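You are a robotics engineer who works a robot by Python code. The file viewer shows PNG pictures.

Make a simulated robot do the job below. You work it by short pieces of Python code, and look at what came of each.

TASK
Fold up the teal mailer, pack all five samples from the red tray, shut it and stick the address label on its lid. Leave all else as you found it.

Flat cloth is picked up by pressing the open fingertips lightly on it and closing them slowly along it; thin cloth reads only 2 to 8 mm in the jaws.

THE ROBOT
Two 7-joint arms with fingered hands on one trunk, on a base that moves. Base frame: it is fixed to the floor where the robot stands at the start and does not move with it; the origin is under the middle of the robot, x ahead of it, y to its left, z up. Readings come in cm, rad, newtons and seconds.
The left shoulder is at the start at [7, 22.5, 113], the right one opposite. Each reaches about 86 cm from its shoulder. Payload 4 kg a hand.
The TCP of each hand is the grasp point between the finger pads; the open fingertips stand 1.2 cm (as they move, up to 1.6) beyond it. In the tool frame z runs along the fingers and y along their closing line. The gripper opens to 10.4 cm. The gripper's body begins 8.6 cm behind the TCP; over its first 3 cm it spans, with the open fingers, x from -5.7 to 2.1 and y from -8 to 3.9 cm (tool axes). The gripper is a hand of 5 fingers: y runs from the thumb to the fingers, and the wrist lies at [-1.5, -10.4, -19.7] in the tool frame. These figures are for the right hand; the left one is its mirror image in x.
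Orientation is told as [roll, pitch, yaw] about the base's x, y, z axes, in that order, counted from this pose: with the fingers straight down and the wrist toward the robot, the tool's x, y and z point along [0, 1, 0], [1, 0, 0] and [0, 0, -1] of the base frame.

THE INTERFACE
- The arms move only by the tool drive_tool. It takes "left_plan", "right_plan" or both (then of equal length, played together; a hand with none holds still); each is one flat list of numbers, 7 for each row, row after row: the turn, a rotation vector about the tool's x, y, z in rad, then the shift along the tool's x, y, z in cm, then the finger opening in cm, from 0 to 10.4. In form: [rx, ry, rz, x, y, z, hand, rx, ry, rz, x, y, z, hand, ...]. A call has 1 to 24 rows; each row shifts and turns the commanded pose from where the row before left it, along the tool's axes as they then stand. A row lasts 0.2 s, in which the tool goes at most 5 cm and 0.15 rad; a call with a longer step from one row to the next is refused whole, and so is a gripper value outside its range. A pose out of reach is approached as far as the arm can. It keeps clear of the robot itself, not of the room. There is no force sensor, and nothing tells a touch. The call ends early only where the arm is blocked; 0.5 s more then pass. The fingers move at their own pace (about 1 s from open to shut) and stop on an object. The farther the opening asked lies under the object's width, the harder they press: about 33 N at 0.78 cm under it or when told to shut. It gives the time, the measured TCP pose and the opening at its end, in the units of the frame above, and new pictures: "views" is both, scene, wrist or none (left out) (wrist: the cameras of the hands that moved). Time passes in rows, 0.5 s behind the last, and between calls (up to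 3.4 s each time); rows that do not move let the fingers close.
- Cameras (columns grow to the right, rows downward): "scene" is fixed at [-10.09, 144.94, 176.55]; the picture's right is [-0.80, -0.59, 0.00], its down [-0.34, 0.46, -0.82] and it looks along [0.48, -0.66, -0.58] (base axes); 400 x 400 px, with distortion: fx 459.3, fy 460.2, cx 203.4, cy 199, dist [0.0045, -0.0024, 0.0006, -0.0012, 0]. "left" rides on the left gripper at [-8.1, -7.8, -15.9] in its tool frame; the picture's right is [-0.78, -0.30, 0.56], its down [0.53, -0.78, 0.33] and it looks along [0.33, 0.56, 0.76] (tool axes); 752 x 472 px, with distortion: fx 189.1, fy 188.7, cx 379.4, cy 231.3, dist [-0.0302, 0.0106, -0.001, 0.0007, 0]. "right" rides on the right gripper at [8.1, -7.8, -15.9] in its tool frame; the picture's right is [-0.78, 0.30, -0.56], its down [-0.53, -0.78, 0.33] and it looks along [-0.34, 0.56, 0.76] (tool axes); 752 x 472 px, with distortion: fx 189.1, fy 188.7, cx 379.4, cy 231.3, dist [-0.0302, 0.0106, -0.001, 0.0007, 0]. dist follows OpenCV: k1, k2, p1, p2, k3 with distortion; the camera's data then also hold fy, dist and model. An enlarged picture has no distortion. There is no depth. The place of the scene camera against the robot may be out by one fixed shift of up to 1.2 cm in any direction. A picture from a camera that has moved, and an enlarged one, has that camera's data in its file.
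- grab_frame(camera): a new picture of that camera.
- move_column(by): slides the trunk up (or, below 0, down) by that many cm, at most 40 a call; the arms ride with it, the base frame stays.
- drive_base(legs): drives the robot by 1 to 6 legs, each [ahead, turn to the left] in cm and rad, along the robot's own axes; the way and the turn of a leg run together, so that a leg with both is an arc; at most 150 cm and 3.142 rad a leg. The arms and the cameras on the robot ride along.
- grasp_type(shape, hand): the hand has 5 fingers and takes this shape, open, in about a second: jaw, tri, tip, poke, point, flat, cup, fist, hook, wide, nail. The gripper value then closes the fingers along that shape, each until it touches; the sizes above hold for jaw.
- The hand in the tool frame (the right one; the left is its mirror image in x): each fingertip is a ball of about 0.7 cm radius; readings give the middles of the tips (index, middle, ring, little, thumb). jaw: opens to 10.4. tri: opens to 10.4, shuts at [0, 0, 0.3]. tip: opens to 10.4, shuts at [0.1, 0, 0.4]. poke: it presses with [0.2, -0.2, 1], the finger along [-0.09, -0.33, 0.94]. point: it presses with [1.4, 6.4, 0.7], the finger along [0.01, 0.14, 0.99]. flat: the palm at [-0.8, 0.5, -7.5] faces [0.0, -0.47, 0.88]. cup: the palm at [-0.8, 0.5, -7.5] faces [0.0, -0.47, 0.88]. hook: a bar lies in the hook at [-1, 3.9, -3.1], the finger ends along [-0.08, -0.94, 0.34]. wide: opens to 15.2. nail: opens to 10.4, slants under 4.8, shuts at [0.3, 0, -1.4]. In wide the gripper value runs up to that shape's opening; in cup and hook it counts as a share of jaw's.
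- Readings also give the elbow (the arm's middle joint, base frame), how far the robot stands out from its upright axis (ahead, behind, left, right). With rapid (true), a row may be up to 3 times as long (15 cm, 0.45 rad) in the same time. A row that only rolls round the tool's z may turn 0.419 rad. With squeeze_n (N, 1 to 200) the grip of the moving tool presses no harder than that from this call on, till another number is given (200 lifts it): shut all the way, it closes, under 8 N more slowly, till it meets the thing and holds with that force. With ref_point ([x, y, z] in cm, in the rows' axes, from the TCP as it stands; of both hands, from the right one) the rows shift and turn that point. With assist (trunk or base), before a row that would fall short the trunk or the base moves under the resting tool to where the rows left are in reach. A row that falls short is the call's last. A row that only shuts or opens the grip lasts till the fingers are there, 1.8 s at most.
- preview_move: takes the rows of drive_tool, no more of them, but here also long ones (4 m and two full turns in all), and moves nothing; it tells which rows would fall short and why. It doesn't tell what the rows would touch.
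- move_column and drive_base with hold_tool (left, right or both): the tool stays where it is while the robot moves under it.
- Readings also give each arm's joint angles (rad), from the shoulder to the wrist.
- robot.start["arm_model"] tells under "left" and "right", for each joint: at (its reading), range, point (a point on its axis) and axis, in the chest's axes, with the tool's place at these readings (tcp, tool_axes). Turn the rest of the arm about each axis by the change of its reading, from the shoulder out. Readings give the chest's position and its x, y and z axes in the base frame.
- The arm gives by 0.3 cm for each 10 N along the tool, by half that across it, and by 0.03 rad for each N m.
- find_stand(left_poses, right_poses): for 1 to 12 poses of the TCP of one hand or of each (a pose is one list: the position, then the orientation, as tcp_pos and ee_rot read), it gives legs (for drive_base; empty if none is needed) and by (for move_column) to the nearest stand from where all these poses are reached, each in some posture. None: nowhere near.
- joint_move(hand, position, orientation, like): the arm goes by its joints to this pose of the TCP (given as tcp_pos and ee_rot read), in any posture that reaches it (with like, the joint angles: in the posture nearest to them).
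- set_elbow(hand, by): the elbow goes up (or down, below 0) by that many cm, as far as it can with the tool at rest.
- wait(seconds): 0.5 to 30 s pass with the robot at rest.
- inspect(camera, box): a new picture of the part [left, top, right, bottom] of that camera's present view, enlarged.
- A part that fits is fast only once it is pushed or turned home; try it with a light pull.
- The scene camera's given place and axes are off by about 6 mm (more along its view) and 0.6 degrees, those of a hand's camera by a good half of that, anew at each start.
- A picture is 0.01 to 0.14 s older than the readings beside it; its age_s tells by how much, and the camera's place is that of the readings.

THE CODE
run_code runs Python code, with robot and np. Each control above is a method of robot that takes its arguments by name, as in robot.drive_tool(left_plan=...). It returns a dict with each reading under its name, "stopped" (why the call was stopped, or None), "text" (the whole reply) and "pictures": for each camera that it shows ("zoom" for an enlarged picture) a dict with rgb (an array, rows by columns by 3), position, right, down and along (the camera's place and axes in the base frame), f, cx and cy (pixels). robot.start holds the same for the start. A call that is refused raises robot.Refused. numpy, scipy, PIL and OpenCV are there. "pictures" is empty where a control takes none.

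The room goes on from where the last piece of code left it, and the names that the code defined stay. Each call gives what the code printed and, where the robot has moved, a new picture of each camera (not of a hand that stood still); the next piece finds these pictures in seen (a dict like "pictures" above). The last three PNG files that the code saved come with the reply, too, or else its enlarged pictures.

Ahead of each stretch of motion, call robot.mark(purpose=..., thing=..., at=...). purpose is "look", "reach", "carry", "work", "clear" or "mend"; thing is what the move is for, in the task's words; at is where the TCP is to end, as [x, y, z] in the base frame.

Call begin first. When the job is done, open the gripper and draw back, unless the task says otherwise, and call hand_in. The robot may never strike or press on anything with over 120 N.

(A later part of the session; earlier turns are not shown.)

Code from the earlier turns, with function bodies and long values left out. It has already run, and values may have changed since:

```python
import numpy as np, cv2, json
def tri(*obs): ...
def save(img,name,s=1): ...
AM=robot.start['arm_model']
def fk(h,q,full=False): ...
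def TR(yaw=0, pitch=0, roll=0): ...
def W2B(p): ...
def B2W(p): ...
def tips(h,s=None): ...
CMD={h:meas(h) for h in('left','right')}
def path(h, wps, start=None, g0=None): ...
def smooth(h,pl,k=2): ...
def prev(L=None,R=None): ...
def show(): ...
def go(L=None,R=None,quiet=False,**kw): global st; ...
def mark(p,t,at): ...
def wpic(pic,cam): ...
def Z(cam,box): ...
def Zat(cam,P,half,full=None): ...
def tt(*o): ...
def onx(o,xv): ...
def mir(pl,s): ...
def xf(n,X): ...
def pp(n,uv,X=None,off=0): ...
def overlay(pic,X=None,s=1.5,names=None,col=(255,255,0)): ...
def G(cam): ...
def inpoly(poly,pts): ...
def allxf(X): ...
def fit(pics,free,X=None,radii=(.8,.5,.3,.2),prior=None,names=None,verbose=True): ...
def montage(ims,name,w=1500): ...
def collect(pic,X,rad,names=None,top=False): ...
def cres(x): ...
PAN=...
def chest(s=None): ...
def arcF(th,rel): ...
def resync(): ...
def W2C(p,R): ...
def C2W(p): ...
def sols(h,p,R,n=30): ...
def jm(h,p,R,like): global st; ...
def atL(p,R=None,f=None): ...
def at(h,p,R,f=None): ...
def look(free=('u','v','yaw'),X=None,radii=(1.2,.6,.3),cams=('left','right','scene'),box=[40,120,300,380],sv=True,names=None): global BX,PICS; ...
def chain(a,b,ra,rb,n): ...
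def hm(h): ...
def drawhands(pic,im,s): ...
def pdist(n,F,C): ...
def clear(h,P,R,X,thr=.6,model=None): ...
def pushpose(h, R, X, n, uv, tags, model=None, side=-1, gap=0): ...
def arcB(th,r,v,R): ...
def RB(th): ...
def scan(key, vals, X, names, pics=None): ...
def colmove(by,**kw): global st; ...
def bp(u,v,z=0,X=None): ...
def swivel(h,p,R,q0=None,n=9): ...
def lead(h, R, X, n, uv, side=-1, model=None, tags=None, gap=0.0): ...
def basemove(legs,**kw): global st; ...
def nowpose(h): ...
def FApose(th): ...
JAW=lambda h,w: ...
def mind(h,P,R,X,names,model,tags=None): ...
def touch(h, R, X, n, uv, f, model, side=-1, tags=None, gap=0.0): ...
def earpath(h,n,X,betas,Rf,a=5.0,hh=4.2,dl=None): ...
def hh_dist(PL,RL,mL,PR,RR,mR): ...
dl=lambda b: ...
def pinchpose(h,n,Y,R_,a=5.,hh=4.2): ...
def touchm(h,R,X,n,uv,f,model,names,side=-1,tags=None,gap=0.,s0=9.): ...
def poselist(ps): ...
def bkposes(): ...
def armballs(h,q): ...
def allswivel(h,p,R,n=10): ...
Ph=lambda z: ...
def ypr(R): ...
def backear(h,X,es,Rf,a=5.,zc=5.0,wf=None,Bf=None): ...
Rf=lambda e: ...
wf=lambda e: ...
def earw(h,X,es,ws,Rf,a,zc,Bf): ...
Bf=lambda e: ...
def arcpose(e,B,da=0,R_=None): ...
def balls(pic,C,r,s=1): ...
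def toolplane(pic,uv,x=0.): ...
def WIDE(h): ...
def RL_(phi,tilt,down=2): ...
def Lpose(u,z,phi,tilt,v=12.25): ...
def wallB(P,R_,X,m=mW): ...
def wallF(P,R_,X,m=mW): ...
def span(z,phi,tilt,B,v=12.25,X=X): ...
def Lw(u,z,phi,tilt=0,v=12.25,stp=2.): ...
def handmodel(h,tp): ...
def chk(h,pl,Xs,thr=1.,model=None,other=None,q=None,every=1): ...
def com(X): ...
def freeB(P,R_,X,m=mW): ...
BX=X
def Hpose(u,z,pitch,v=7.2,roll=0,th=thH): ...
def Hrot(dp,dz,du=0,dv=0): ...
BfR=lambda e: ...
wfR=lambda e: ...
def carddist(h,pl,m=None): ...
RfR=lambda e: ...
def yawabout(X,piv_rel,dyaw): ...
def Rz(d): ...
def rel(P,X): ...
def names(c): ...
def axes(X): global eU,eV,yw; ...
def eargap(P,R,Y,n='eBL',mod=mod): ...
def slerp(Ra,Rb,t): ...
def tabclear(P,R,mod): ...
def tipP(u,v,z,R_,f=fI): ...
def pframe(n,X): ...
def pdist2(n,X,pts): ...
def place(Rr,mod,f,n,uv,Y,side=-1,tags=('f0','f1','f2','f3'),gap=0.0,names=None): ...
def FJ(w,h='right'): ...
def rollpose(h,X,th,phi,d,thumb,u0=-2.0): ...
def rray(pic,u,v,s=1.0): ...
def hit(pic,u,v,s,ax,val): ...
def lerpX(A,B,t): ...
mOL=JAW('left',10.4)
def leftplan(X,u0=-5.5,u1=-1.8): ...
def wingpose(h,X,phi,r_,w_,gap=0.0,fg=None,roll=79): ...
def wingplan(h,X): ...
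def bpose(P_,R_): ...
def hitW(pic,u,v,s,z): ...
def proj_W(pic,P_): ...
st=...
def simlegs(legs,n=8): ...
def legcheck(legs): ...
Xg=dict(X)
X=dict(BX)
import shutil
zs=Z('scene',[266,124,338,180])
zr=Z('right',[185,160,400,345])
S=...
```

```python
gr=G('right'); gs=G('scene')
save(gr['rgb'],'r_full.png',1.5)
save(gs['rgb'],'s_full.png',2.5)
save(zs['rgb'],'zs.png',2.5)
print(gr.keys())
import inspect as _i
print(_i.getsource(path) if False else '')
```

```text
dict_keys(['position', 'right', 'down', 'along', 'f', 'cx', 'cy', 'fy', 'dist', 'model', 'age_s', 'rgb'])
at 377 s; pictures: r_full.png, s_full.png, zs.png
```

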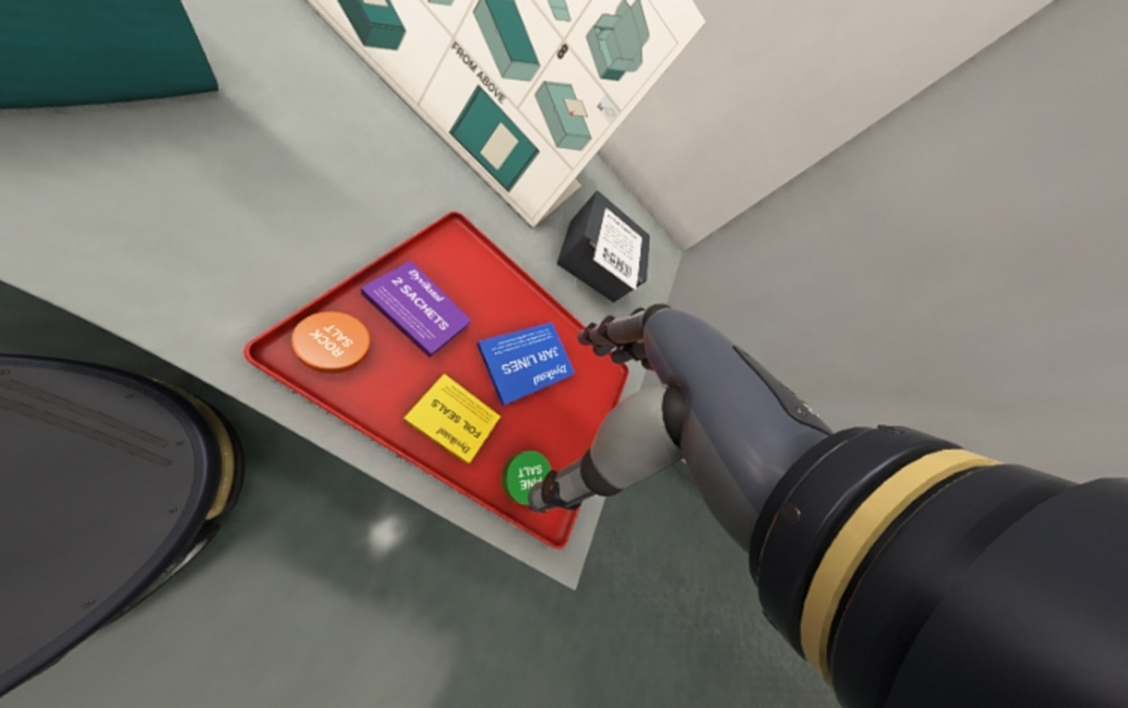

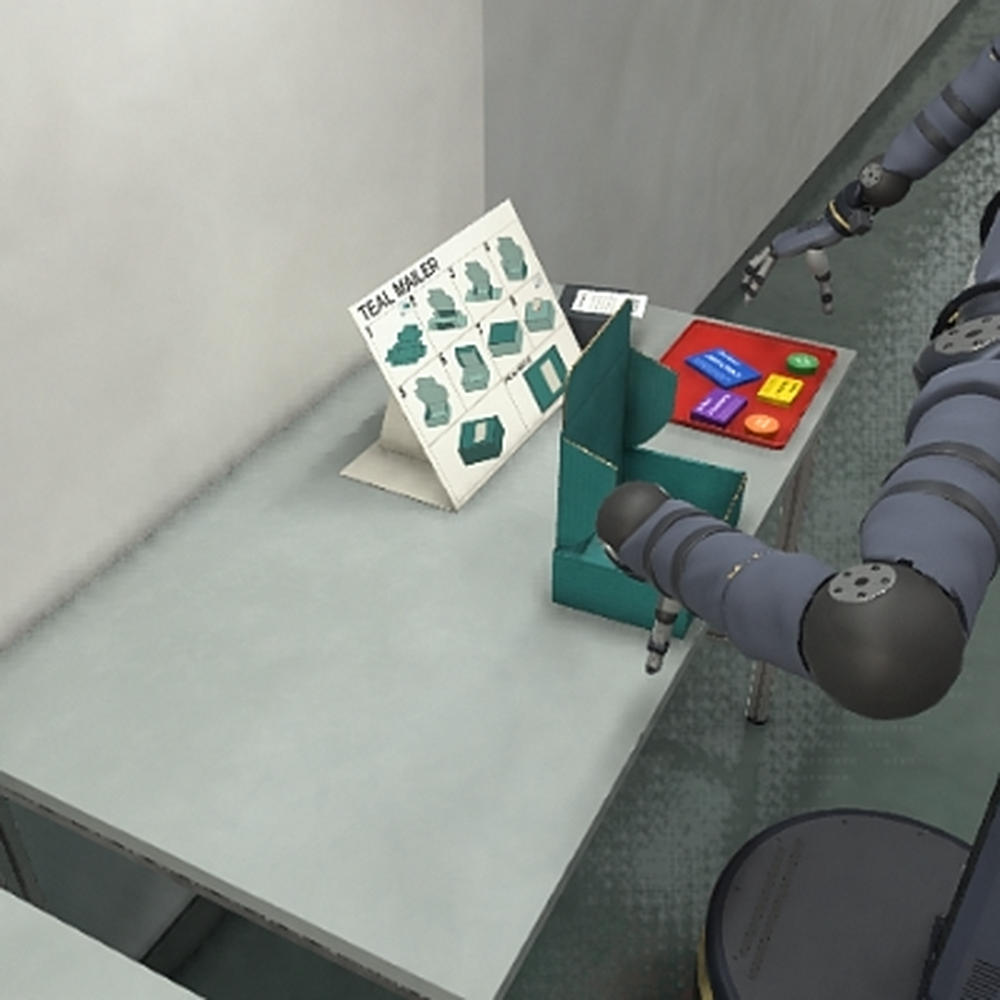

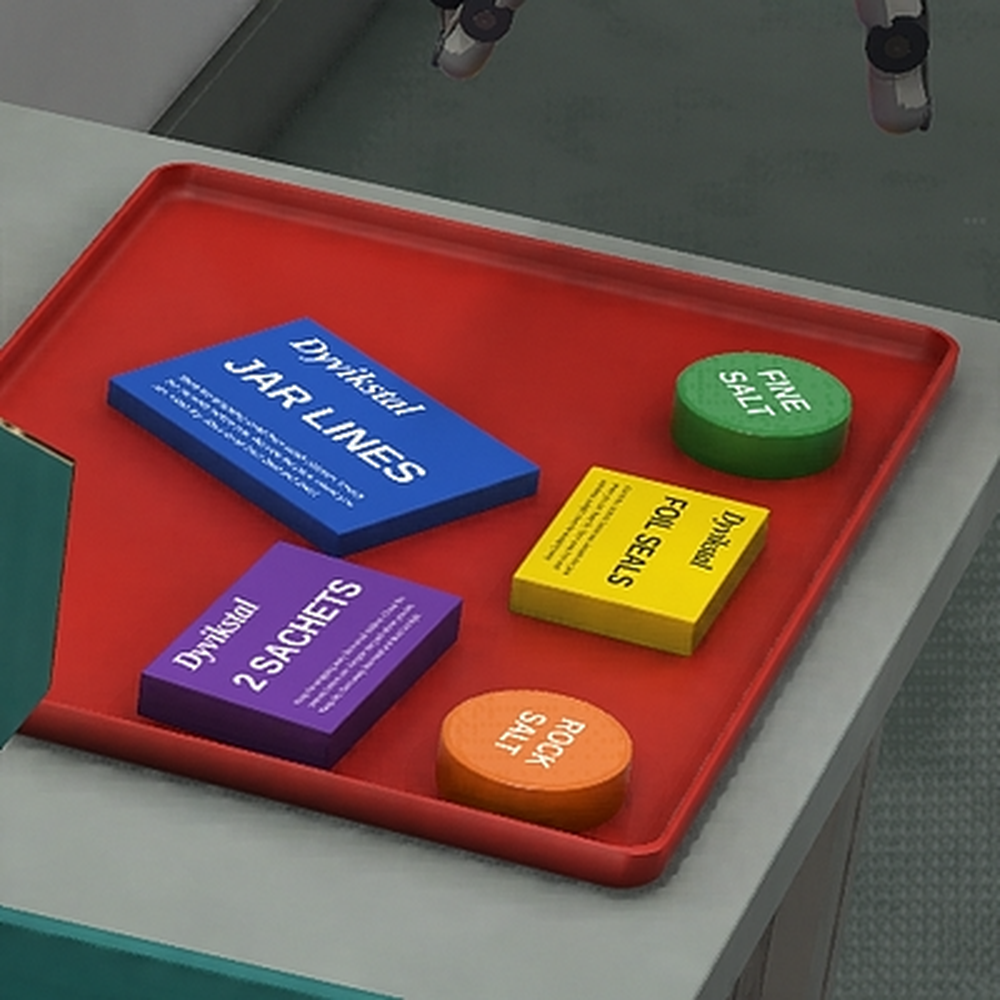

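```python
z2=Z('right',[150,130,430,380])
print(z2['rgb'].shape)
save(z2['rgb'],'z2.png',2)
def thick(top,bot,Pt):
    # Pt: W top point; find z at which the ray through bot is nearest to the vertical through the top point
    best=None
    Pt=hitW(zs,top[0],top[1],2.5,Pt)
    for z in np.arange(-1,2,0.02):
        q=hitW(zs,bot[0],bot[1],2.5,z)
        d=np.linalg.norm(q[:2]-Pt[:2])
        if best is None or d<best[0]: best=(d,z)
    return Pt,best
print('blue',thick((334,537),(334,558),1.15), thick((108,380),(107,401),1.15), thick((539,468),(538,490),1.2))
print('purple',thick((328,737),(327,770),1.6), thick((141,674),(139,714),1.65))
print('yellow',thick((692,626),(691,656),1.4), thick((512,584),(511,612),1.3))
print('orange',thick((530,790),(529,826),1.75))
print('green',thick((760,437),(759,478),1.75))
for nm,a,b in (('orange',(439,742),(633,745)),('green',(675,392),(852,398))):
    A=hitW(zs,a[0],a[1],2.5,1.75);B=hitW(zs,b[0],b[1],2.5,1.75);print(nm,np.linalg.norm(A-B),(A+B)/2)
```

```text
(472, 752, 3)
blue (array([-10.437, -69.979,   1.15 ]), (np.float64(0.07459725205271105), np.float64(0.4800000000000013))) (array([ -1.714, -75.67 ,   1.15 ]), (np.float64(0.034055502158735436), np.float64(0.4600000000000013))) (array([-14.411, -76.302,   1.2  ]), (np.float64(0.06481666350601001), np.float64(0.5000000000000013)))
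purple (array([-13.825, -59.053,   1.6  ]), (np.float64(0.08681347429009041), np.float64(0.5800000000000014))) (array([ -8.363, -59.741,   1.65 ]), (np.float64(0.06461751164032849), np.float64(0.40000000000000124)))
yellow (array([-20.757, -69.401,   1.4  ]), (np.float64(0.10723217770435611), np.float64(0.4600000000000013))) (array([-15.686, -69.502,   1.3  ]), (np.float64(0.08522134451378484), np.float64(0.42000000000000126)))
orange (array([-19.406, -58.72 ,   1.75 ]), (np.float64(0.11576504698532254), np.float64(0.6600000000000015)))
green (array([-19.71 , -79.943,   1.75 ]), (np.float64(0.16682352036120413), np.float64(0.4400000000000013)))
orange 5.097373419788742 [-18.872 -61.015   1.75 ]
green 5.040645277827818 [-19.137 -82.415   1.75 ]
at 379 s; pictures: z2.png
```

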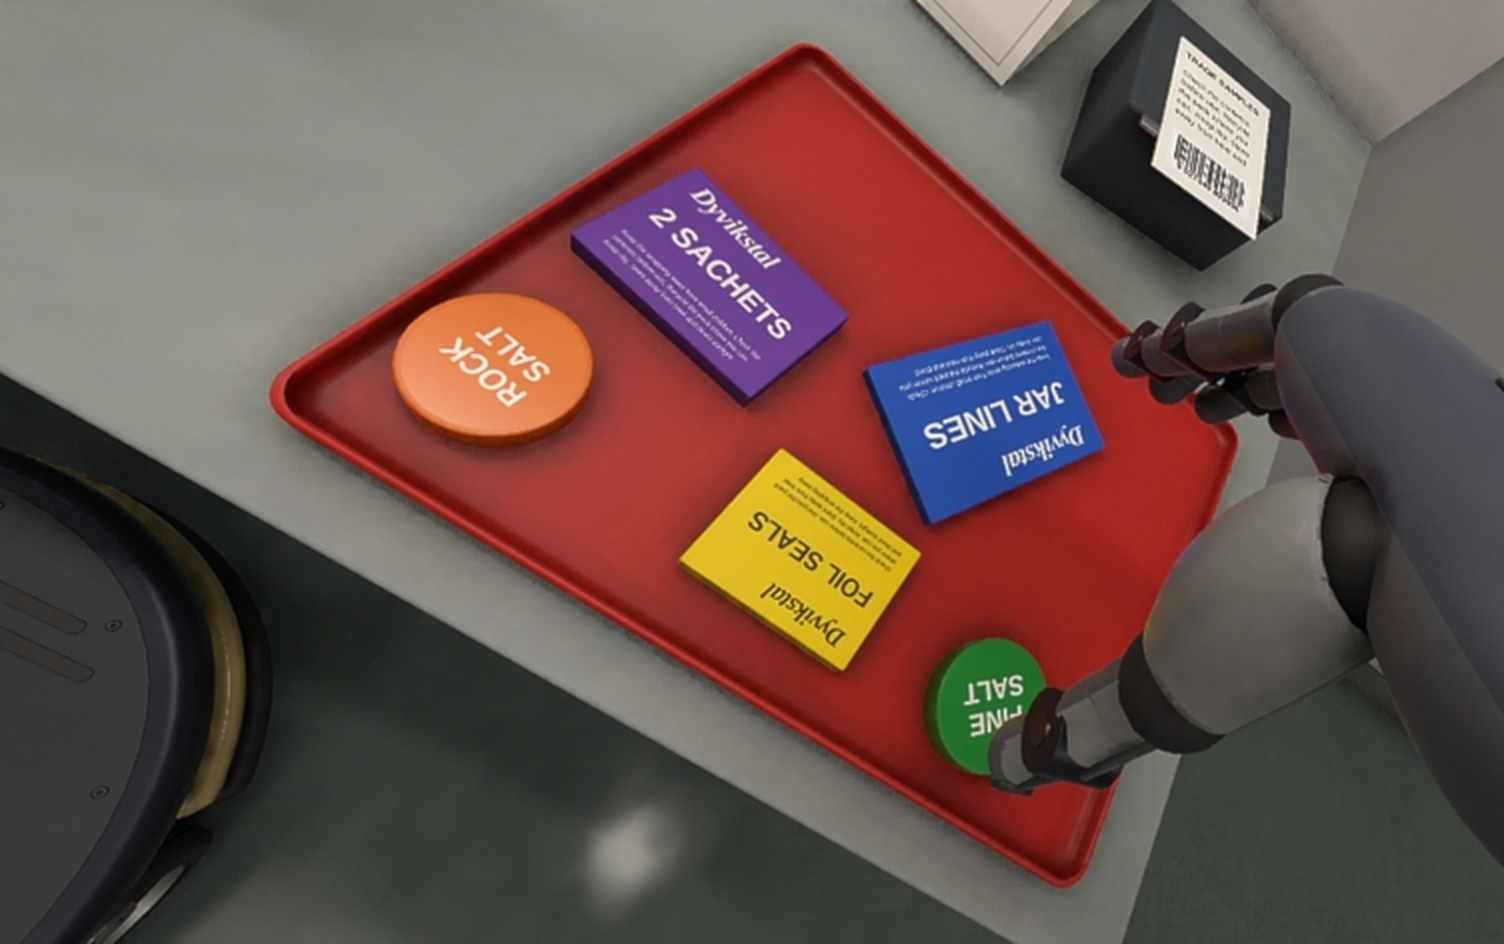

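```python
np.set_printoptions(precision=2,suppress=True)
px={'blue':([(1052,321),(1106,446),(932,522),(866,366)],1.17),'purple':([(697,167),(848,316),(752,398),(571,233)],1.67),'yellow':([(782,448),(921,550),(845,670),(680,558)],1.43)}
SM={}
for k,(pts,z) in px.items():
    Q=np.array([hitW(z2,u,v,2,z) for u,v in pts]); SM[k]=Q
    print(k,Q.mean(0),[round(np.linalg.norm(Q[i]-Q[(i+1)%4]),2) for i in range(4)],[round(np.degrees(np.arctan2(*(Q[(i+1)%4]-Q[i])[[1,0]])),1) for i in range(4)])
    print(Q)
def circ(pts,z):
    Q=np.array([hitW(z2,u,v,2,z)[:2] for u,v in pts])
    A=np.c_[2*Q,np.ones(len(Q))]; s=np.linalg.lstsq(A,(Q**2).sum(1),rcond=None)[0]
    return s[:2],np.sqrt(s[2]+s[:2]@s[:2])
print('orange',circ([(393,360),(480,293),(560,316),(593,365),(500,437),(430,416),(420,311)],1.75))
print('green',circ([(937,705),(995,639),(1040,665),(960,760),(955,655)],1.75))
print('rim outer corners')
for a,b in (((272,398),(660,856)),((1075,886),(958,335)),((1238,437),(170,163))):
    print(tri((z2,a[0]/2,a[1]/2),(zs,b[0]/2.5,b[1]/2.5)))
for u,v in ((272,398),(803,42),(1238,437),(1075,886),(400,315),(700,100),(400,476),(700,657),(1000,841),(1000,212),(1105,800)):
    print((u,v),hitW(z2,u,v,2,1.4))
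```

```text
blue [ -7.73 -76.09   1.17] [np.float64(7.26), np.float64(10.48), np.float64(7.38), np.float64(10.64)] [np.float64(-123.2), np.float64(147.3), np.float64(58.1), np.float64(-33.3)]
[[ -1.32 -75.94   1.17]
 [ -5.29 -82.01   1.17]
 [-14.11 -76.34   1.17]
 [-10.21 -70.09   1.17]]
purple [-11.31 -63.68   1.67] [np.float64(8.39), np.float64(5.47), np.float64(8.49), np.float64(5.53)] [np.float64(-97.2), np.float64(174.3), np.float64(83.3), np.float64(-6.8)]
[[ -8.06 -59.82   1.67]
 [ -9.1  -68.14   1.67]
 [-14.54 -67.6    1.67]
 [-13.55 -59.16   1.67]]
yellow [-18.   -73.05   1.43] [np.float64(6.87), np.float64(5.24), np.float64(7.05), np.float64(5.14)] [np.float64(-90.7), np.float64(-180.0), np.float64(88.4), np.float64(-2.0)]
[[-15.36 -69.66   1.43]
 [-15.45 -76.53   1.43]
 [-20.69 -76.53   1.43]
 [-20.49 -69.48   1.43]]
orange (array([-18.58, -61.13]), np.float64(2.469483437256249))
green (array([-18.8 , -82.39]), np.float64(2.455322841478062))
rim outer corners
(array([-22.87, -58.12,   1.16]), [0.26, 0.26])
(array([-22.95, -89.35,   1.33]), [0.16, 0.16])
(array([  1.3 , -89.45,   1.3 ]), [0.06, 0.06])
(272, 398) [-22.63 -58.18   1.4 ]
(803, 42) [  1.38 -57.93   1.4 ]
(1238, 437) [  1.28 -89.42   1.4 ]
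(1075, 886) [-22.79 -89.27   1.4 ]
(400, 315) [-18.95 -58.21   1.4 ]
(700, 100) [ -5.2  -57.64   1.4 ]
(400, 476) [-22.66 -61.87   1.4 ]
(700, 657) [-22.68 -72.07   1.4 ]
(1000, 841) [-22.79 -85.34   1.4 ]
(1000, 212) [  1.82 -70.23   1.4 ]
(1105, 800) [-19.56 -89.23   1.4 ]
at 379 s; pictures: none, as the robot has not moved
```

```python
for w in (10.4,9,8.5,7.3,6.5,5.5,5): 
    m=JAW('right',w); 
    try: print(w,np.array(m).shape if not isinstance(m,dict) else list(m.keys()))
    except Exception as e: print(type(m),e)
m=JAW('right',8.5); print(m)
print(tips('right'))
pl=path('right',[(np.array([-8.5,-76.3,6]),TR(57,0,0),8.8,3),(np.array([-7.75,-76.1,2]),TR(57,0,0),8.8,2)])
print(len(pl), type(pl[0]))
r=prev(R=pl); print(r['text']); print(r.keys())
print(robot.start['arm_model']['right'])
```

```text
<class 'tuple'> setting an array element with a sequence. The requested array has an inhomogeneous shape after 2 dimensions. The detected shape was (3, 79) + inhomogeneous part.
<class 'tuple'> setting an array element with a sequence. The requested array has an inhomogeneous shape after 2 dimensions. The detected shape was (3, 79) + inhomogeneous part.
<class 'tuple'> setting an array element with a sequence. The requested array has an inhomogeneous shape after 2 dimensions. The detected shape was (3, 79) + inhomogeneous part.
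<class 'tuple'> setting an array element with a sequence. The requested array has an inhomogeneous shape after 2 dimensions. The detected shape was (3, 79) + inhomogeneous part.
<class 'tuple'> setting an array element with a sequence. The requested array has an inhomogeneous shape after 2 dimensions. The detected shape was (3, 79) + inhomogeneous part.
<class 'tuple'> setting an array element with a sequence. The requested array has an inhomogeneous shape after 2 dimensions. The detected shape was (3, 79) + inhomogeneous part.
<class 'tuple'> setting an array element with a sequence. The requested array has an inhomogeneous shape after 2 dimensions. The detected shape was (3, 79) + inhomogeneous part.
(array([[  0.9 ,   2.6 ,  -7.7 ],
       [  0.86,   3.17,  -6.7 ],
       [  0.83,   3.73,  -5.7 ],
       [  0.79,   4.3 ,  -4.7 ],
       [  0.75,   4.87,  -3.7 ],
       [  0.72,   4.97,  -2.86],
       [  0.69,   5.06,  -2.01],
       [  0.67,   5.16,  -1.17],
       [  0.65,   5.07,  -0.58],
       [  0.63,   4.97,   0.01],
       [  0.61,   4.87,   0.61],
       [ -1.1 ,   2.7 ,  -7.6 ],
       [ -1.1 ,   3.51,  -6.66],
       [ -1.1 ,   4.32,  -5.73],
       [ -1.1 ,   5.13,  -4.79],
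       [ -1.1 ,   5.94,  -3.85],
       [ -1.1 ,   5.91,  -2.94],
       [ -1.1 ,   5.89,  -2.02],
       [ -1.1 ,   5.86,  -1.11],
       [ -1.1 ,   5.52,  -0.54],
       [ -1.1 ,   5.17,   0.03],
       [ -1.1 ,   4.82,   0.6 ],
       [ -3.  ,   2.4 ,  -7.8 ],
       [ -2.97,   3.13,  -6.88],
       [ -2.93,   3.86,  -5.96],
       [ -2.9 ,   4.59,  -5.04],
       [ -2.87,   5.31,  -4.12],
       [ -2.84,   5.39,  -3.25],
       [ -2.81,   5.47,  -2.39],
       [ -2.79,   5.55,  -1.53],
       [ -2.77,   5.35,  -0.94],
       [ -2.76,   5.16,  -0.36],
       [ -2.74,   4.97,   0.23],
       [ -4.7 ,   1.6 ,  -8.1 ],
       [ -4.64,   2.26,  -7.35],
       [ -4.58,   2.91,  -6.6 ],
       [ -4.52,   3.57,  -5.84],
       [ -4.46,   4.22,  -5.09],
       [ -4.42,   4.45,  -4.41],
       [ -4.38,   4.67,  -3.73],
       [ -4.33,   4.89,  -3.05],
       [ -4.3 ,   4.91,  -2.47],
       [ -4.27,   4.93,  -1.89],
       [ -4.24,   4.95,  -1.3 ],
       [  0.7 ,  -3.2 ,  -9.5 ],
       [  0.62,  -3.4 ,  -8.43],
       [  0.55,  -3.6 ,  -7.36],
       [  0.47,  -3.8 ,  -6.28],
       [  0.39,  -4.  ,  -5.21],
       [  0.33,  -4.15,  -4.41],
       [  0.28,  -4.3 ,  -3.6 ],
       [  0.22,  -4.45,  -2.8 ],
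       [  0.16,  -4.6 ,  -1.99],
       [  0.1 ,  -4.76,  -1.16],
       [  0.04,  -4.91,  -0.33],
       [ -0.02,  -5.07,   0.5 ],
       [  0.9 ,   1.4 ,  -8.4 ],
       [  0.67,  -0.5 ,  -9.47],
       [  0.43,  -2.4 , -10.53],
       [  0.2 ,  -4.3 , -11.6 ],
       [ -1.1 ,   1.5 ,  -8.3 ],
       [ -1.07,  -0.43,  -9.4 ],
       [ -1.03,  -2.37, -10.5 ],
       [ -1.  ,  -4.3 , -11.6 ],
       [ -3.  ,   1.2 ,  -8.5 ],
       [ -2.67,  -0.63,  -9.53],
       [ -2.33,  -2.47, -10.57],
       [ -2.  ,  -4.3 , -11.6 ],
       [ -4.7 ,   0.4 ,  -8.8 ],
       [ -4.2 ,  -1.17,  -9.73],
       [ -3.7 ,  -2.73, -10.67],
       [ -3.2 ,  -4.3 , -11.6 ],
       [ -1.5 ,  -6.3 , -14.3 ],
       [ -1.5 ,  -8.35, -17.  ],
       [ -1.5 , -10.4 , -19.7 ],
       [  8.6 ,  -8.7 , -17.1 ],
       [  6.73,  -8.47, -17.07],
       [  4.87,  -8.23, -17.03],
       [  3.  ,  -8.  , -17.  ]]), array([1.  , 0.97, 0.95, 0.93, 0.9 , 0.87, 0.83, 0.8 , 0.77, 0.73, 0.7 , 1.  , 0.97, 0.95, 0.93, 0.9 , 0.87, 0.83, 0.8 , 0.77, 0.73, 0.7 , 1.  , 0.97, 0.95,
       0.93, 0.9 , 0.87, 0.83, 0.8 , 0.77, 0.73, 0.7 , 1.  , 0.97, 0.95, 0.93, 0.9 , 0.87, 0.83, 0.8 , 0.77, 0.73, 0.7 , 1.5 , 1.38, 1.25, 1.12, 1.  , 0.84,
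       0.82, 0.81, 0.8 , 0.77, 0.75, 0.72, 1.3 , 1.5 , 1.7 , 1.9 , 1.3 , 1.5 , 1.7 , 1.9 , 1.3 , 1.5 , 1.7 , 1.9 , 1.3 , 1.5 , 1.7 , 1.9 , 4.  , 4.1 , 4.2 ,
       2.2 , 1.8 , 1.4 , 1.  ]), array(['f0', 'f0', 'f0', 'f0', 'f0', 'f0', 'f0', 'f0', 'f0', 'f0', 'f0', 'f1', 'f1', 'f1', 'f1', 'f1', 'f1', 'f1', 'f1', 'f1', 'f1', 'f1', 'f2', 'f2', 'f2',
       'f2', 'f2', 'f2', 'f2', 'f2', 'f2', 'f2', 'f2', 'f3', 'f3', 'f3', 'f3', 'f3', 'f3', 'f3', 'f3', 'f3', 'f3', 'f3', 'th', 'th', 'th', 'th', 'th', 'th',
       'th', 'th', 'th', 'th', 'th', 'th', 'palm', 'palm', 'palm', 'palm', 'palm', 'palm', 'palm', 'palm', 'palm', 'palm', 'palm', 'palm', 'palm', 'palm',
       'palm', 'palm', 'wrist', 'wrist', 'wrist', 'cam', 'cam', 'cam', 'cam'], dtype='<U5'))
[[-10.32 -76.24  13.73]
 [-10.   -77.83  13.58]
 [ -9.55 -79.49  14.05]
 [ -9.85 -81.01  15.84]
 [-21.96 -78.34  13.87]]
10 <class 'tuple'>
n 10 k 1 every row is in reach
right fingertips at the last pose, as now bent (base frame): [[60.5, 0.6, 87.6], [62.1, 0.0, 87.5], [63.7, -0.6, 87.9], [65.0, -1.5, 89.8], [56.3, -10.5, 87.9]]
every row is in reach
right fingertips at the last pose, as now bent (base frame): [[60.5, 0.6, 87.6], [62.1, 0.0, 87.5], [63.7, -0.6, 87.9], [65.0, -1.5, 89.8], [56.3, -10.5, 87.9]]
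dict_keys(['stopped', 'text', 'every row is in reach', 'right fingertips at the last pose, as now bent (base frame)', 'pictures'])
{'at': [1.71548, 1.35001, -1.06692, 2.15182, -1.65178, 1.63939, -2.36841], 'range': [[-1.15192, 2.96706], [-0.40143, 2.56563], [-2.56563, 2.56563], [0.03491, 2.51327], [-2.86234, 2.86234], [-2.00713, 2.00713], [-3.00197, 3.00197]], 'point': [[6.99, -15.5, 0.01], [6.99, -22.5, 0.01], [9.13, -32.16, 0.32], [15.69, -54.32, 2.25], [22.16, -48.84, 7.78], [33.32, -34.17, 18.0], [36.63, -34.17, 13.61]], 'axis': [[0.0, -1.0, 0.0], [0.1444, 0.0, -0.9895], [0.2167, -0.9757, 0.0316], [-0.5926, -0.1058, 0.7985], [0.5295, 0.6959, 0.4852], [-0.5571, 0.7165, -0.4198], [0.602, 0.0003, -0.7985]], 'slides': [False, False, False, False, False, False, False], 'tcp': [43.77, -32.66, -1.72], 'tool_axes': [[0.0009, 1.0, 0.001], [1.0, -0.0009, 0.0002], [0.0002, 0.001, -1.0]]}
at 381 s; pictures: scene
```

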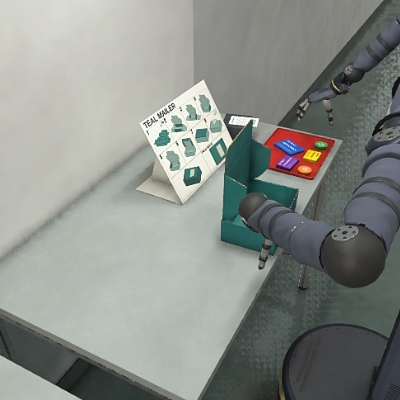

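```python
X=BX; print({k:round(float(v),2) for k,v in X.items()})
yb=X['yaw']
def B(u,v,z): return np.array(bp(u,v,z,X),float)
def longpl(wps,h='right'):
    return [(np.array(p,float),R,g) for p,R,g in wps]
pk={'blue':((-7.75,-76.1),57),'purple':((-11.3,-63.7),-6.5),'yellow':((-18,-73.05),-1),'orange':((-18.65,-61.1),-35),'green':((-18.85,-82.4),60)}
pc={'blue':((0,4.6),yb),'purple':((0,-5.4),yb),'yellow':((0,-5.4),yb),'orange':((0,2),yb),'green':((0,5.5),yb+20)}
def cyc(k):
    (u,v),h=pk[k]; (a,b),hb=pc[k]
    return [([u,v,8],TR(h),8),([u,v,2],TR(h),8),([u,v,8],TR(h),8),(B(-2.5,-16,12),TR(hb),8),(B(-2,b,11),TR(hb),8),(B(a,b,2),TR(hb),8),(B(-2,b,11),TR(hb),8),(B(-2.5,-16,12),TR(hb),8)]
for ks in (['blue'],['blue','purple'],['blue','purple','yellow']):
    wp=sum([cyc(k) for k in ks],[])
    r=prev(R=longpl(wp))
    print(ks,r['text'][:900])
```

```text
{'F': 89.3, 'B': 87.84, 'lid': 2.64, 'tuck': 0.02, 'eFL': 90.0, 'eBL': 90.0, 'oL': 91.88, 'sL': 90.0, 'iL': 86.0, 'wL': 92.67, 'eFR': 90.0, 'eBR': 90.0, 'oR': 92.0, 'sR': 90.0, 'iR': 86.0, 'wR': 89.12, 'u': -15.08, 'v': -26.1, 'yaw': 2.79, 'dz': 0.0, 'tp': 0.0, 'tr': 0.0}
n 8 k 1 every row is in reach
right fingertips at the last pose, as now bent (base frame): [[49.9, 28.8, 97.6], [50.4, 27.2, 97.5], [50.8, 25.6, 97.9], [50.8, 24.0, 99.8], [38.5, 25.8, 97.8]]
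['blue'] every row is in reach
right fingertips at the last pose, as now bent (base frame): [[49.9, 28.8, 97.6], [50.4, 27.2, 97.5], [50.8, 25.6, 97.9], [50.8, 24.0, 99.8], [38.5, 25.8, 97.8]]
n 16 k 1 every row is in reach
right fingertips at the last pose, as now bent (base frame): [[49.9, 28.8, 97.6], [50.4, 27.2, 97.5], [50.8, 25.6, 97.9], [50.8, 24.0, 99.8], [38.5, 25.8, 97.8]]
['blue', 'purple'] every row is in reach
right fingertips at the last pose, as now bent (base frame): [[49.9, 28.8, 97.6], [50.4, 27.2, 97.5], [50.8, 25.6, 97.9], [50.8, 24.0, 99.8], [38.5, 25.8, 97.8]]
n 24 k 1 every row is in reach
right fingertips at the last pose, as now bent (base frame): [[49.9, 28.8, 97.6], [50.4, 27.2, 97.5], [50.8, 25.6, 97.9], [50.8, 24.0, 99.8], [38.5, 25.8, 97.8]]
['blue', 'purple', 'yellow'] every row is in reach
right fingertips at the last pose, as now bent (base frame): [[49.9, 28.8, 97.6], [50.4, 27.2, 97.5], [50.8, 25.6, 97.9], [50.8, 24.0, 99.8], [38.5, 25.8, 97.8]]
at 383 s; pictures: scene
```

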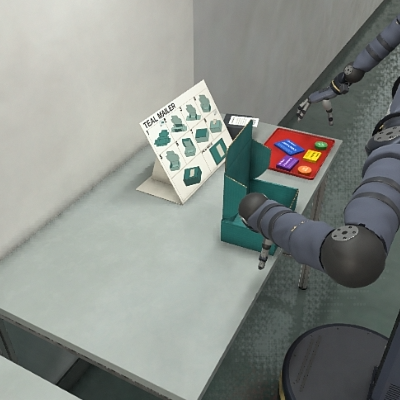

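```python
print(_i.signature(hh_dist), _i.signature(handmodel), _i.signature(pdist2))
m8=JAW('right',8.5)
PL,RL=CMD['left']
for (a,b,z) in [(-6.5,-18,11),(-6.5,-12,11),(-6.5,-6,11),(-3,0,11),(0,4.6,11),(0,4.6,6),(0,4.6,1.9),(0,-4.5,10),(0,-4.5,6),(0,-4.5,2),(-1,-4.5,2),(-1,-4.5,10),(-4,-5,11)]:
    Pp=B(a,b,z); Rq=TR(yb)
    try: d=hh_dist(PL,RL,mOL,Pp,Rq,m8)
    except Exception as e: d=str(e)
    print((a,b,z),clear('right',Pp,Rq,X,2.0,m8),d)
```

```text
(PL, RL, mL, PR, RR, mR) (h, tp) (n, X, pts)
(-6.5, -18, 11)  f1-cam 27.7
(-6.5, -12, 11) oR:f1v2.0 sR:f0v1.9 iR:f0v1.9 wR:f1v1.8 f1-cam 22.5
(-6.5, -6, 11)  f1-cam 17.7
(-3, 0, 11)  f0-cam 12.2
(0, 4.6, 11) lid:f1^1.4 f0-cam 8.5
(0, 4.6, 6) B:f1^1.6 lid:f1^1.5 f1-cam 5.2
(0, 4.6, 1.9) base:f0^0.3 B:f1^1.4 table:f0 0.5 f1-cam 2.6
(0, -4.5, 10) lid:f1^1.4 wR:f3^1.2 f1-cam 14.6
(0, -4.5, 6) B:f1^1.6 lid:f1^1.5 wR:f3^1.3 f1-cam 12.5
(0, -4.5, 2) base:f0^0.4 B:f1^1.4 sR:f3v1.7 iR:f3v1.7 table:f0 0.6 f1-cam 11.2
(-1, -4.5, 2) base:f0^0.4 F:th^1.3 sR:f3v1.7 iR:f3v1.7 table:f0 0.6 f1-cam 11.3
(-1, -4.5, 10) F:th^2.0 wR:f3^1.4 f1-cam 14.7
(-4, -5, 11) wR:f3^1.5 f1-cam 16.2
at 383 s; pictures: none, as the robot has not moved
```

```python
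print(TR(0,0,0)); print(TR(0,0,-79)); print(TR(20,0,-79)); print(TR(0,30,0))
print(PAN if len(str(PAN))<3000 else list(PAN.keys()))
for n in ('B','F','oL','sL','iL','lid','wL','wR','tuck'):
    try:
        poly=PAN[n]['poly'] if isinstance(PAN[n],dict) else None
        if poly is not None:
            print(n,np.array([rel(pp(n,uv,X),X) for uv in poly]).round(2).tolist())
    except Exception as e: print(n,e)
```

```text
[[ 0.  1.  0.]
 [ 1.  0.  0.]
 [ 0.  0. -1.]]
[[ 0.    1.    0.  ]
 [ 0.19  0.   -0.98]
 [-0.98  0.   -0.19]]
[[-0.07  0.94  0.34]
 [ 0.18  0.34 -0.92]
 [-0.98  0.   -0.19]]
[[ 0.    0.87  0.5 ]
 [ 1.    0.    0.  ]
 [ 0.    0.5  -0.87]]
['base', 'F', 'B', 'lid', 'tuck', 'eFL', 'eBL', 'oL', 'sL', 'iL', 'wL', 'eFR', 'eBR', 'oR', 'sR', 'iR', 'wR']
at 383 s; pictures: none, as the robot has not moved
```

```python
print(PAN['sL'])
for n in ('B','F','oL','sL','iL','lid','wL','wR','tuck'):
    e=PAN[n]
    poly=None
    for it in (e.values() if isinstance(e,dict) else e):
        try:
            a=np.array(it,float)
            if a.ndim==2 and a.shape[1]==2 and a.shape[0]>=3: poly=a
        except: pass
    print(n,poly.round(2).tolist())
    print('   ',np.array([rel(pp(n,uv,X),X) for uv in poly]).round(2).tolist())
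print(mOL[0][[10,21,32,43,55]], mOL[0][44:56])
```

```text
('oL', (0.0, 20.108249999999998), (1, 0), [(-7.89435, 20.108249999999998), (-7.89435, 20.66433), (7.89435, 20.66433), (7.89435, 20.108249999999998)])
B [[8.1, -12.25], [15.61, -12.25], [15.61, 12.25], [8.1, 12.25]]
    [[8.1, -12.25, 0.19], [8.39, -12.25, 7.69], [8.39, 12.25, 7.69], [8.1, 12.25, 0.19]]
F [[-8.1, -12.25], [-15.61, -12.35], [-15.61, -1.09], [-14.8, -0.79], [-14.5, 0.0], [-14.8, 0.79], [-15.61, 1.09], [-15.61, 12.35], [-8.1, 12.25]]
    [[-8.1, -12.25, 0.19], [-8.19, -12.35, 7.7], [-8.19, -1.09, 7.7], [-8.18, -0.79, 6.88], [-8.18, 0.0, 6.58], [-8.18, 0.79, 6.88], [-8.19, 1.09, 7.7], [-8.19, 12.35, 7.7], [-8.1, 12.25, 0.19]]
oL [[-8.24, 12.54], [-8.24, 20.11], [8.24, 20.11], [8.24, 12.54]]
    [[-8.24, 12.54, 0.19], [-8.24, 12.29, 7.75], [8.24, 12.29, 7.75], [8.24, 12.54, 0.19]]
sL [[-7.89, 20.11], [-7.89, 20.66], [7.89, 20.66], [7.89, 20.11]]
    [[-7.89, 12.29, 7.75], [-7.89, 11.74, 7.73], [7.89, 11.74, 7.73], [7.89, 12.29, 7.75]]
iL [[-7.89, 20.66], [-7.55, 27.99], [-5.76, 27.99], [-5.56, 28.3], [-2.98, 28.3], [-2.78, 27.99], [2.78, 27.99], [2.98, 28.3], [5.56, 28.3], [5.76, 27.99], [7.55, 27.99], [7.89, 20.66]]
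    [[-7.89, 11.74, 7.73], [-7.55, 11.47, 0.41], [-5.76, 11.47, 0.41], [-5.56, 11.46, 0.1], [-2.98, 11.46, 0.1], [-2.78, 11.47, 0.41], [2.78, 11.47, 0.41], [2.98, 11.46, 0.1], [5.56, 11.46, 0.1], [5.76, 11.47, 0.41], [7.55, 11.47, 0.41], [7.89, 11.74, 7.73]]
lid [[15.61, -11.42], [31.5, -11.42], [31.5, 11.42], [15.61, 11.42]]
    [[8.39, -11.42, 7.69], [8.25, -11.42, 23.58], [8.25, 11.42, 23.58], [8.39, 11.42, 7.69]]
wL [[15.84, 11.42], [16.09, 12.61], [17.18, 14.3], [19.26, 16.09], [22.44, 17.97], [28.5, 17.97], [30.83, 11.42]]
    [[8.38, 11.42, 7.92], [7.19, 11.36, 8.16], [5.5, 11.29, 9.24], [3.69, 11.2, 11.31], [1.78, 11.11, 14.47], [1.73, 11.11, 20.52], [8.26, 11.42, 22.91]]
wR [[15.84, -11.42], [16.09, -12.61], [17.18, -14.3], [19.26, -16.09], [22.44, -17.97], [28.5, -17.97], [30.83, -11.42]]
    [[8.38, -11.42, 7.92], [7.19, -11.44, 8.16], [5.49, -11.46, 9.24], [3.69, -11.49, 11.31], [1.77, -11.52, 14.47], [1.72, -11.52, 20.52], [8.26, -11.42, 22.91]]
tuck [[31.5, -10.97], [36.05, -10.97], [37.19, -10.67], [38.03, -9.83], [38.33, -8.69], [38.33, 8.69], [38.03, 9.83], [37.19, 10.67], [36.05, 10.97], [31.5, 10.97]]
    [[8.25, -10.97, 23.58], [8.21, -10.97, 28.13], [8.2, -10.67, 29.27], [8.19, -9.83, 30.11], [8.19, -8.69, 30.41], [8.19, 8.69, 30.41], [8.19, 9.83, 30.11], [8.2, 10.67, 29.27], [8.21, 10.97, 28.13], [8.25, 10.97, 23.58]]
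[[-0.61  5.95  0.59]
 [ 1.1   5.81  0.6 ]
 [ 2.74  5.99  0.24]
 [ 4.24  5.75 -1.66]
 [ 0.02 -6.04  0.49]] [[-0.7  -3.2  -9.5 ]
 [-0.62 -3.5  -8.43]
 [-0.55 -3.81 -7.36]
 [-0.47 -4.11 -6.28]
 [-0.39 -4.42 -5.21]
 [-0.33 -4.65 -4.41]
 [-0.28 -4.88 -3.6 ]
 [-0.22 -5.1  -2.8 ]
 [-0.16 -5.33 -1.99]
 [-0.1  -5.57 -1.17]
 [-0.04 -5.8  -0.34]
 [ 0.02 -6.04  0.49]]
at 383 s; pictures: none, as the robot has not moved
```

```python
RH=TR(yb-8,0,-79)
thumbL=mOL[0][55]
def holdP(X,du=0,dv=0,dz=0,R=None,uth=-2.45):
    R=TR(X['yaw']-8,0,-79) if R is None else R
    T=np.array(bp(uth+du,12.35+dv,8.6+dz,X),float)
    return T-R@thumbL
Ph=holdP(X); print('hold',Ph,rel(Ph,X))
for i in (10,21,32,43,55): print(rel(Ph+RH@mOL[0][i],X))
print(clear('left',Ph,RH,X,1.0,mOL))
Phov=holdP(X,1.2,1.8,1.2); print('hover',Phov,clear('left',Phov,RH,X,2.0,mOL))
PL,RL=CMD['left']
mid=(PL+Phov)/2+np.array([0,4.5,1.5])
plL=smooth('left',path('left',[(mid,slerp(RL,RH,0.6),10.4,3),(Phov+np.array([0,3,0.5]),RH,10.4,3),(Phov,RH,10.4,1.5)]),1)
print(len(plL))
for p,R,g in plL: print(p,clear('left',p,R,X,2.0,mOL), round(min((p+R@q)[2] for q in mOL[0]),1))
r=prev(L=plL)
```

```text
hold [-12.07 -13.96   8.71] [ 3.6  11.98  8.71]
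[ 9.39 10.46  9.2 ]
[ 9.3  10.79  7.52]
[ 9.57 11.44  5.97]
[ 9.63 13.59  4.87]
[-2.45 12.35  8.6 ]
B:f1v0.1 lid:f0v-0.1 eFL:thv0.7 eBL:f2^0.5 oL:thv0.0 sL:thv0.0 iL:th^0.3 wL:f0v-0.1
hover [-10.96 -12.1    9.91] B:f1v1.6 lid:f0v1.6 eBL:f1v1.7 oL:f1v1.7 sL:thv2.0 wL:f0v1.6
18
[-24.56  -2.42  12.34]  11.5
[-23.76  -2.46  12.37]  11.2
[-22.96  -2.5   12.4 ]  11.0
[-22.16  -2.54  12.44]  10.8
[-21.36  -2.58  12.47]  10.7
[-20.56  -2.62  12.5 ]  10.6
[-19.76  -2.66  12.54]  10.6
[-18.96  -2.7   12.57]  10.7
[-18.06  -2.99  12.51]  10.7
[-16.96  -3.8   12.24]  10.6
[-15.76  -4.86  11.87]  10.3
[-14.56  -5.92  11.51]  9.3
[-13.36  -6.98  11.14]  8.4
[-12.16  -8.04  10.78]  7.5
[-11.26  -9.09  10.46]  6.8
[-10.96 -10.1   10.24]  6.4
[-10.96 -11.1   10.08]  6.2
[-10.96 -12.1    9.91] B:f1v1.6 lid:f0v1.6 eBL:f1v1.7 oL:f1v1.7 sL:thv2.0 wL:f0v1.6 6.1
n 18 k 1 every row is in reach
left fingertips at the last pose, as now bent (base frame): [[50.9, 57.5, 96.4], [51.2, 57.9, 94.7], [51.3, 58.6, 93.1], [50.6, 60.6, 92.1], [39.4, 57.0, 95.8]]
at 385 s; pictures: scene
```

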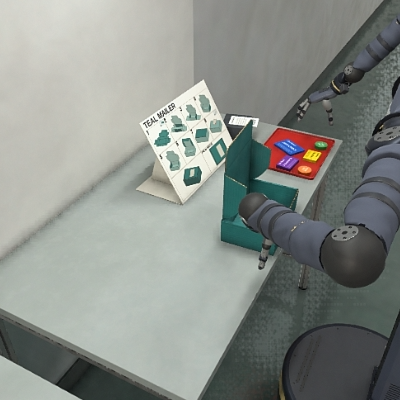

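```python
def pad(pl,n): return list(pl)+[pl[-1]]*(n-len(pl))
Rb=TR(57); Pb=np.array([-7.92,-76.0,3.3])
plR=smooth('right',path('right',[(Pb+np.array([-0.6,-0.1,3.0]),TR(53),9.0,1.3),(Pb,Rb,9.0,0.9)]),1)
print(len(plR),len(plL))
n=max(len(plR),len(plL)); plR=pad(plR,n); plL=pad(plL,n)
r=prev(L=plL,R=plR)
if 'every row' in r['text']:
    mark('reach','blue sample',[Pb[0],Pb[1],1.8])
    go(L=plL,R=plR,views='both'); show()
```

```text
13 18
Traceback (most recent call last):
  File "code213", line 7, in <module>
    r=prev(L=plL,R=plR)
  File "code13", line 44, in prev
    L,R,n=pad(L,R);k=int(np.ceil(n/24));kw={}
          ~~~^^^^^
  File "code213", line 2, in pad
    def pad(pl,n): return list(pl)+[pl[-1]]*(n-len(pl))
                                             ~^~~~~~~~
TypeError: unsupported operand type(s) for -: 'list' and 'int'
at 385 s; pictures: none, as the robot has not moved
```

```python
import linecache
def pad(L,R):
    n=max(len(L or []),len(R or []))
    f=lambda a:None if not a else list(a)+[a[-1]]*(n-len(a))
    return f(L),f(R),n
plR=smooth('right',path('right',[(Pb+np.array([-0.6,-0.1,3.0]),TR(53),9.0,0.9),(Pb,Rb,9.0,0.7)]),1)
print(len(plR),len(plL))
r=prev(L=plL,R=plR)
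if 'every row' in r['text']:
    mark('reach','blue sample',[Pb[0],Pb[1],1.8])
    go(L=plL,R=plR,views='both')
```

```text
17 18
n 18 k 1 right hand would fall short: row 15, 16, 17 (row 15: joint 1 at its end (1 is at the shoulder); short by 0.5 cm and 0.017 rad; another posture of the arm reaches the last pose; with assist the robot looks for a place from which the rows are in reach)
left fingertips at the last pose, as now bent (base frame): [[50.9, 57.5, 96.4], [51.2, 57.9, 94.7], [51.3, 58.6, 93.1], [50.6, 60.6, 92.1], [39.4, 57.0, 95.8]]
right fingertips at the last pose, as now bent (base frame): [[60.4, 0.6, 88.9], [62.0, 0.0, 88.8], [63.6, -0.6, 89.2], [64.8, -1.5, 91.1], [56.1, -10.4, 89.1]]
at 387 s; pictures: scene
```

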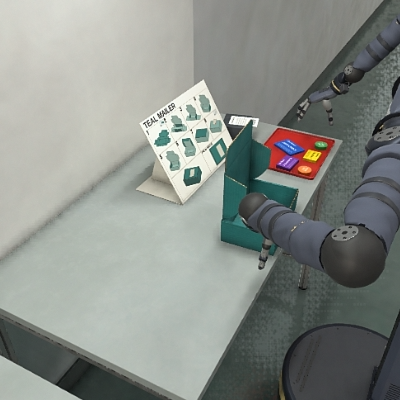

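```python
q0=np.array(st['right_joint angles'])
Ppre=np.array([-8.5,-76.1,9.0])
ss=sols('right',Ppre,TR(57),60)
ss.sort(key=lambda q:np.abs(q-q0).max())
def swing(q0,q1):
    out=[]
    for t in np.linspace(0,1,11):
        q=q0+(q1-q0)*t; r=fk('right',q,True); out.append(C2W(r[0]))
    return np.array(out)
for q in ss[::3]:
    sw=swing(q0,q)
    line=np.linspace(sw[0],sw[-1],11)
    print(q.round(2),'elb',C2W(fk('right',q,True)[2][3]).round(0),'dev',np.linalg.norm(sw-line,axis=1).max().round(1),'zmin',sw[:,2].min().round(1))
```

```text
[ 0.71  1.37 -1.01  1.4  -1.02  0.98  1.85] elb [-42. -84.  38.] dev 2.5 zmin 9.0
[-1.12  1.89  0.43  1.4  -0.39  0.75  1.5 ] elb [-38. -83.  47.] dev 1.7 zmin 9.0
[ 0.24  1.19 -0.28  1.4  -1.34  1.2   1.95] elb [-44. -82.  32.] dev 2.7 zmin 9.0
[ 1.24  1.39 -1.66  1.4  -0.86  0.9   1.78] elb [-41. -84.  41.] dev 5.0 zmin 8.0
[ 1.45  1.39 -1.92  1.4  -0.79  0.86  1.74] elb [-41. -84.  42.] dev 5.8 zmin 7.3
[ 1.6   1.37 -2.1   1.4  -0.73  0.84  1.71] elb [-40. -84.  43.] dev 6.3 zmin 6.6
[ 1.87  1.32 -2.46  1.4  -0.57  0.79  1.62] elb [-39. -83.  45.] dev 7.6 zmin 4.8
[1.59 0.16 2.08 1.4  1.82 1.61 0.54] elb [-16. -59.  44.] dev 77.4 zmin 9.0
[ 0.3   1.24 -0.41  1.4   1.88 -1.14 -1.2 ] elb [-43. -83.  34.] dev 15.9 zmin 7.9
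[ 0.29  0.64  0.4   1.4   1.12 -1.78 -1.25] elb [-39. -72.  20.] dev 22.6 zmin 9.0
[ 0.94  1.39 -1.3   1.4   2.19 -0.94 -1.32] elb [-42. -84.  40.] dev 16.8 zmin 6.4
[ 1.71  1.36 -2.24  1.4   2.47 -0.82 -1.46] elb [-40. -84.  44.] dev 16.8 zmin 2.6
[-1.08  1.92  0.35  1.4   2.83 -0.74 -1.69] elb [-37. -82.  48.] dev 10.9 zmin 7.6
[-1.08  1.92  0.34  1.4   2.83 -0.74 -1.69] elb [-37. -82.  48.] dev 10.9 zmin 7.6
[ 1.37  0.07  1.81  1.4  -1.03 -1.84 -2.5 ] elb [-17. -56.  37.] dev 67.6 zmin 9.0
at 387 s; pictures: none, as the robot has not moved
```

```python
rg=np.array(AM['right']['range'])
def marg(q): return np.minimum(q-rg[:,0],rg[:,1]-q).min()
tests={'blue place':(B(0,4.6,1.9),TR(yb)),'over box':(B(-6.5,-6,11),TR(yb)),'purple place':(B(0,-4.5,2),TR(yb)),'purple pick':([-11.3,-63.7,2],TR(-6.5)),'yellow':([-18,-73,2],TR(-1)),'orange':([-18.65,-61.1,2],TR(-35)),'green':([-18.85,-82.4,2],TR(60)),'blue':([-7.9,-76,1.8],TR(57))}
for k,(p,R) in tests.items():
    ss=sols('right',np.array(p,float),R,50)
    for nm,f in (('q6>0',lambda q:q[5]>0 and q[2]<0.5),('q6<0',lambda q:q[5]<0 and q[2]<0.5)):
        s=[q for q in ss if f(q)]
        s.sort(key=lambda q:-marg(q))
        print(k,nm,[ (q.round(2).tolist(),round(marg(q),2),C2W(fk('right',q,True)[2][3]).round(0).tolist()) for q in s[:2]])
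```

```text
blue place q6>0 [([0.07, -0.14, -0.85, 1.81, 2.65, 1.49, -2.41], np.float64(0.21), [-45.0, -46.0, 12.0]), ([0.02, -0.19, -0.79, 1.81, 2.6, 1.45, -2.49], np.float64(0.21), [-47.0, -44.0, 12.0])]
blue place q6<0 [([1.2, 0.07, -1.97, 1.81, 0.48, -1.49, 1.96], np.float64(0.47), [-18.0, -52.0, 31.0]), ([1.21, 0.07, -1.97, 1.81, 0.48, -1.49, 1.97], np.float64(0.47), [-18.0, -52.0, 32.0])]
over box q6>0 [([1.28, 0.4, -1.88, 2.37, -2.66, 1.75, -1.17], np.float64(0.14), [-19.0, -63.0, 34.0]), ([1.42, 0.34, -2.0, 2.37, -2.59, 1.68, -1.04], np.float64(0.14), [-18.0, -61.0, 38.0])]
over box q6<0 [([0.09, 0.14, -0.88, 2.37, -0.33, -1.86, 0.7], np.float64(0.14), [-45.0, -55.0, 11.0]), ([-0.21, -0.16, -0.67, 2.37, -0.56, -1.67, 0.29], np.float64(0.14), [-54.0, -45.0, 12.0])]
purple place q6>0 [([-0.1, -0.09, -0.59, 2.01, 2.71, 1.4, -2.69], np.float64(0.15), [-50.0, -48.0, 11.0]), ([1.27, 0.32, -2.05, 2.01, -2.74, 1.42, -1.16], np.float64(0.13), [-19.0, -60.0, 34.0])]
purple place q6<0 [([0.06, 0.11, -0.77, 2.01, -0.3, -1.5, 0.7], np.float64(0.5), [-45.0, -54.0, 11.0]), ([1.06, 0.4, -1.83, 2.01, 0.3, -1.5, 1.77], np.float64(0.5), [-22.0, -63.0, 28.0])]
purple pick q6>0 [([-0.1, 1.02, -0.34, 2.04, -2.73, 1.0, -2.29], np.float64(0.13), [-48.0, -79.0, 26.0]), ([-0.09, 1.02, -0.35, 2.04, -2.73, 1.0, -2.28], np.float64(0.13), [-48.0, -80.0, 26.0])]
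purple pick q6<0 [([0.66, 1.31, -1.32, 2.04, 0.34, -0.84, 1.35], np.float64(0.48), [-42.0, -83.0, 36.0]), ([0.47, 1.29, -1.1, 2.04, 0.36, -0.86, 1.28], np.float64(0.48), [-43.0, -83.0, 35.0])]
yellow q6>0 [([-0.91, 1.33, 0.25, 2.02, -2.6, 0.53, -2.27], np.float64(0.24), [-53.0, -84.0, 38.0]), ([-0.92, 1.34, 0.25, 2.02, -2.61, 0.52, -2.25], np.float64(0.23), [-53.0, -84.0, 38.0])]
yellow q6<0 [([0.24, 1.61, -1.09, 2.01, 0.19, -0.42, 1.44], np.float64(0.5), [-48.0, -85.0, 44.0]), ([0.18, 1.62, -1.03, 2.01, 0.18, -0.42, 1.44], np.float64(0.5), [-48.0, -85.0, 44.0])]
orange q6>0 []
orange q6<0 [([0.43, 1.21, -1.21, 2.27, 0.16, -1.43, 1.87], np.float64(0.24), [-42.0, -82.0, 32.0]), ([0.29, 1.19, -1.05, 2.27, 0.14, -1.44, 1.81], np.float64(0.24), [-44.0, -82.0, 31.0])]
green q6>0 [([0.03, 1.48, -0.66, 1.32, -0.69, 0.92, 1.36], np.float64(1.09), [-47.0, -85.0, 40.0]), ([0.04, 1.48, -0.67, 1.32, -0.69, 0.91, 1.36], np.float64(1.08), [-47.0, -85.0, 40.0])]
green q6<0 [([-0.3, 1.37, -0.18, 1.32, 2.24, -1.0, -1.67], np.float64(0.62), [-49.0, -84.0, 37.0]), ([-0.29, 1.38, -0.19, 1.32, 2.25, -1.0, -1.68], np.float64(0.62), [-49.0, -84.0, 37.0])]
blue q6>0 [([0.34, 1.12, -0.51, 1.23, -1.29, 1.08, 1.81], np.float64(0.93), [-42.0, -81.0, 30.0]), ([0.32, 1.1, -0.47, 1.23, -1.32, 1.1, 1.81], np.float64(0.91), [-42.0, -81.0, 30.0])]
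blue q6<0 [([0.5, 1.2, -0.81, 1.23, 2.02, -0.98, -1.38], np.float64(0.84), [-41.0, -82.0, 33.0]), ([0.86, 1.26, -1.35, 1.23, 2.28, -0.86, -1.48], np.float64(0.58), [-39.0, -83.0, 37.0])]
at 387 s; pictures: none, as the robot has not moved
```

```python
Rp=TR(-6.5); Pp=np.array([-11.3,-63.7,4.0])+Rp[:,0]*0.35
plR=smooth('right',path('right',[(Pp+np.array([-0.4,-1.0,2.6]),TR(-5.5),6.7,1.2),(Pp,Rp,6.7,0.8)]),1)
print(len(plR),len(plL))
r=prev(L=plL,R=plR)
if 'every row' in r['text']:
    mark('reach','purple sample',[Pp[0],Pp[1],2.15])
    go(L=plL,R=plR,views='both')
    print(tips('right')); print([rel(t,X) for t in tips('left')])
```

```text
17 18
n 18 k 1 every row is in reach
left fingertips at the last pose, as now bent (base frame): [[50.9, 57.5, 96.4], [51.2, 57.9, 94.7], [51.3, 58.6, 93.1], [50.6, 60.6, 92.1], [39.4, 57.0, 95.8]]
right fingertips at the last pose, as now bent (base frame): [[59.0, 7.9, 89.6], [59.1, 6.2, 89.5], [59.3, 4.5, 89.9], [59.1, 3.0, 91.8], [47.2, 6.7, 89.8]]
left tcp [-11.1  -12.09  10.03] err [-0.14  0.01  0.12] [0. 0. 0.] w 10.33 elbow [-40.  23.  32.] q [ 0.63  1.14 -1.42  1.68  0.42  0.56  1.96]
right tcp [-11.23 -63.3    3.94] err [ 0.03  0.05 -0.06] [-0.  0.  0.] w 6.6 elbow [-27. -76.  52.] q [-1.13  2.32  0.11  2.09  0.02 -0.71  2.39]
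[[ -7.13 -63.19   3.55]
 [ -7.25 -64.82   3.56]
 [ -7.42 -66.45   3.94]
 [ -7.35 -67.93   5.27]
 [-15.42 -62.79   3.65]]
[array([10.17, 12.49, 10.59]), array([10.47, 12.87,  8.88]), array([10.69, 13.53,  7.3 ]), array([10.48, 15.67,  6.15]), array([-1.32, 14.41,  9.97])]
at 393 s; pictures: scene, right, left
```

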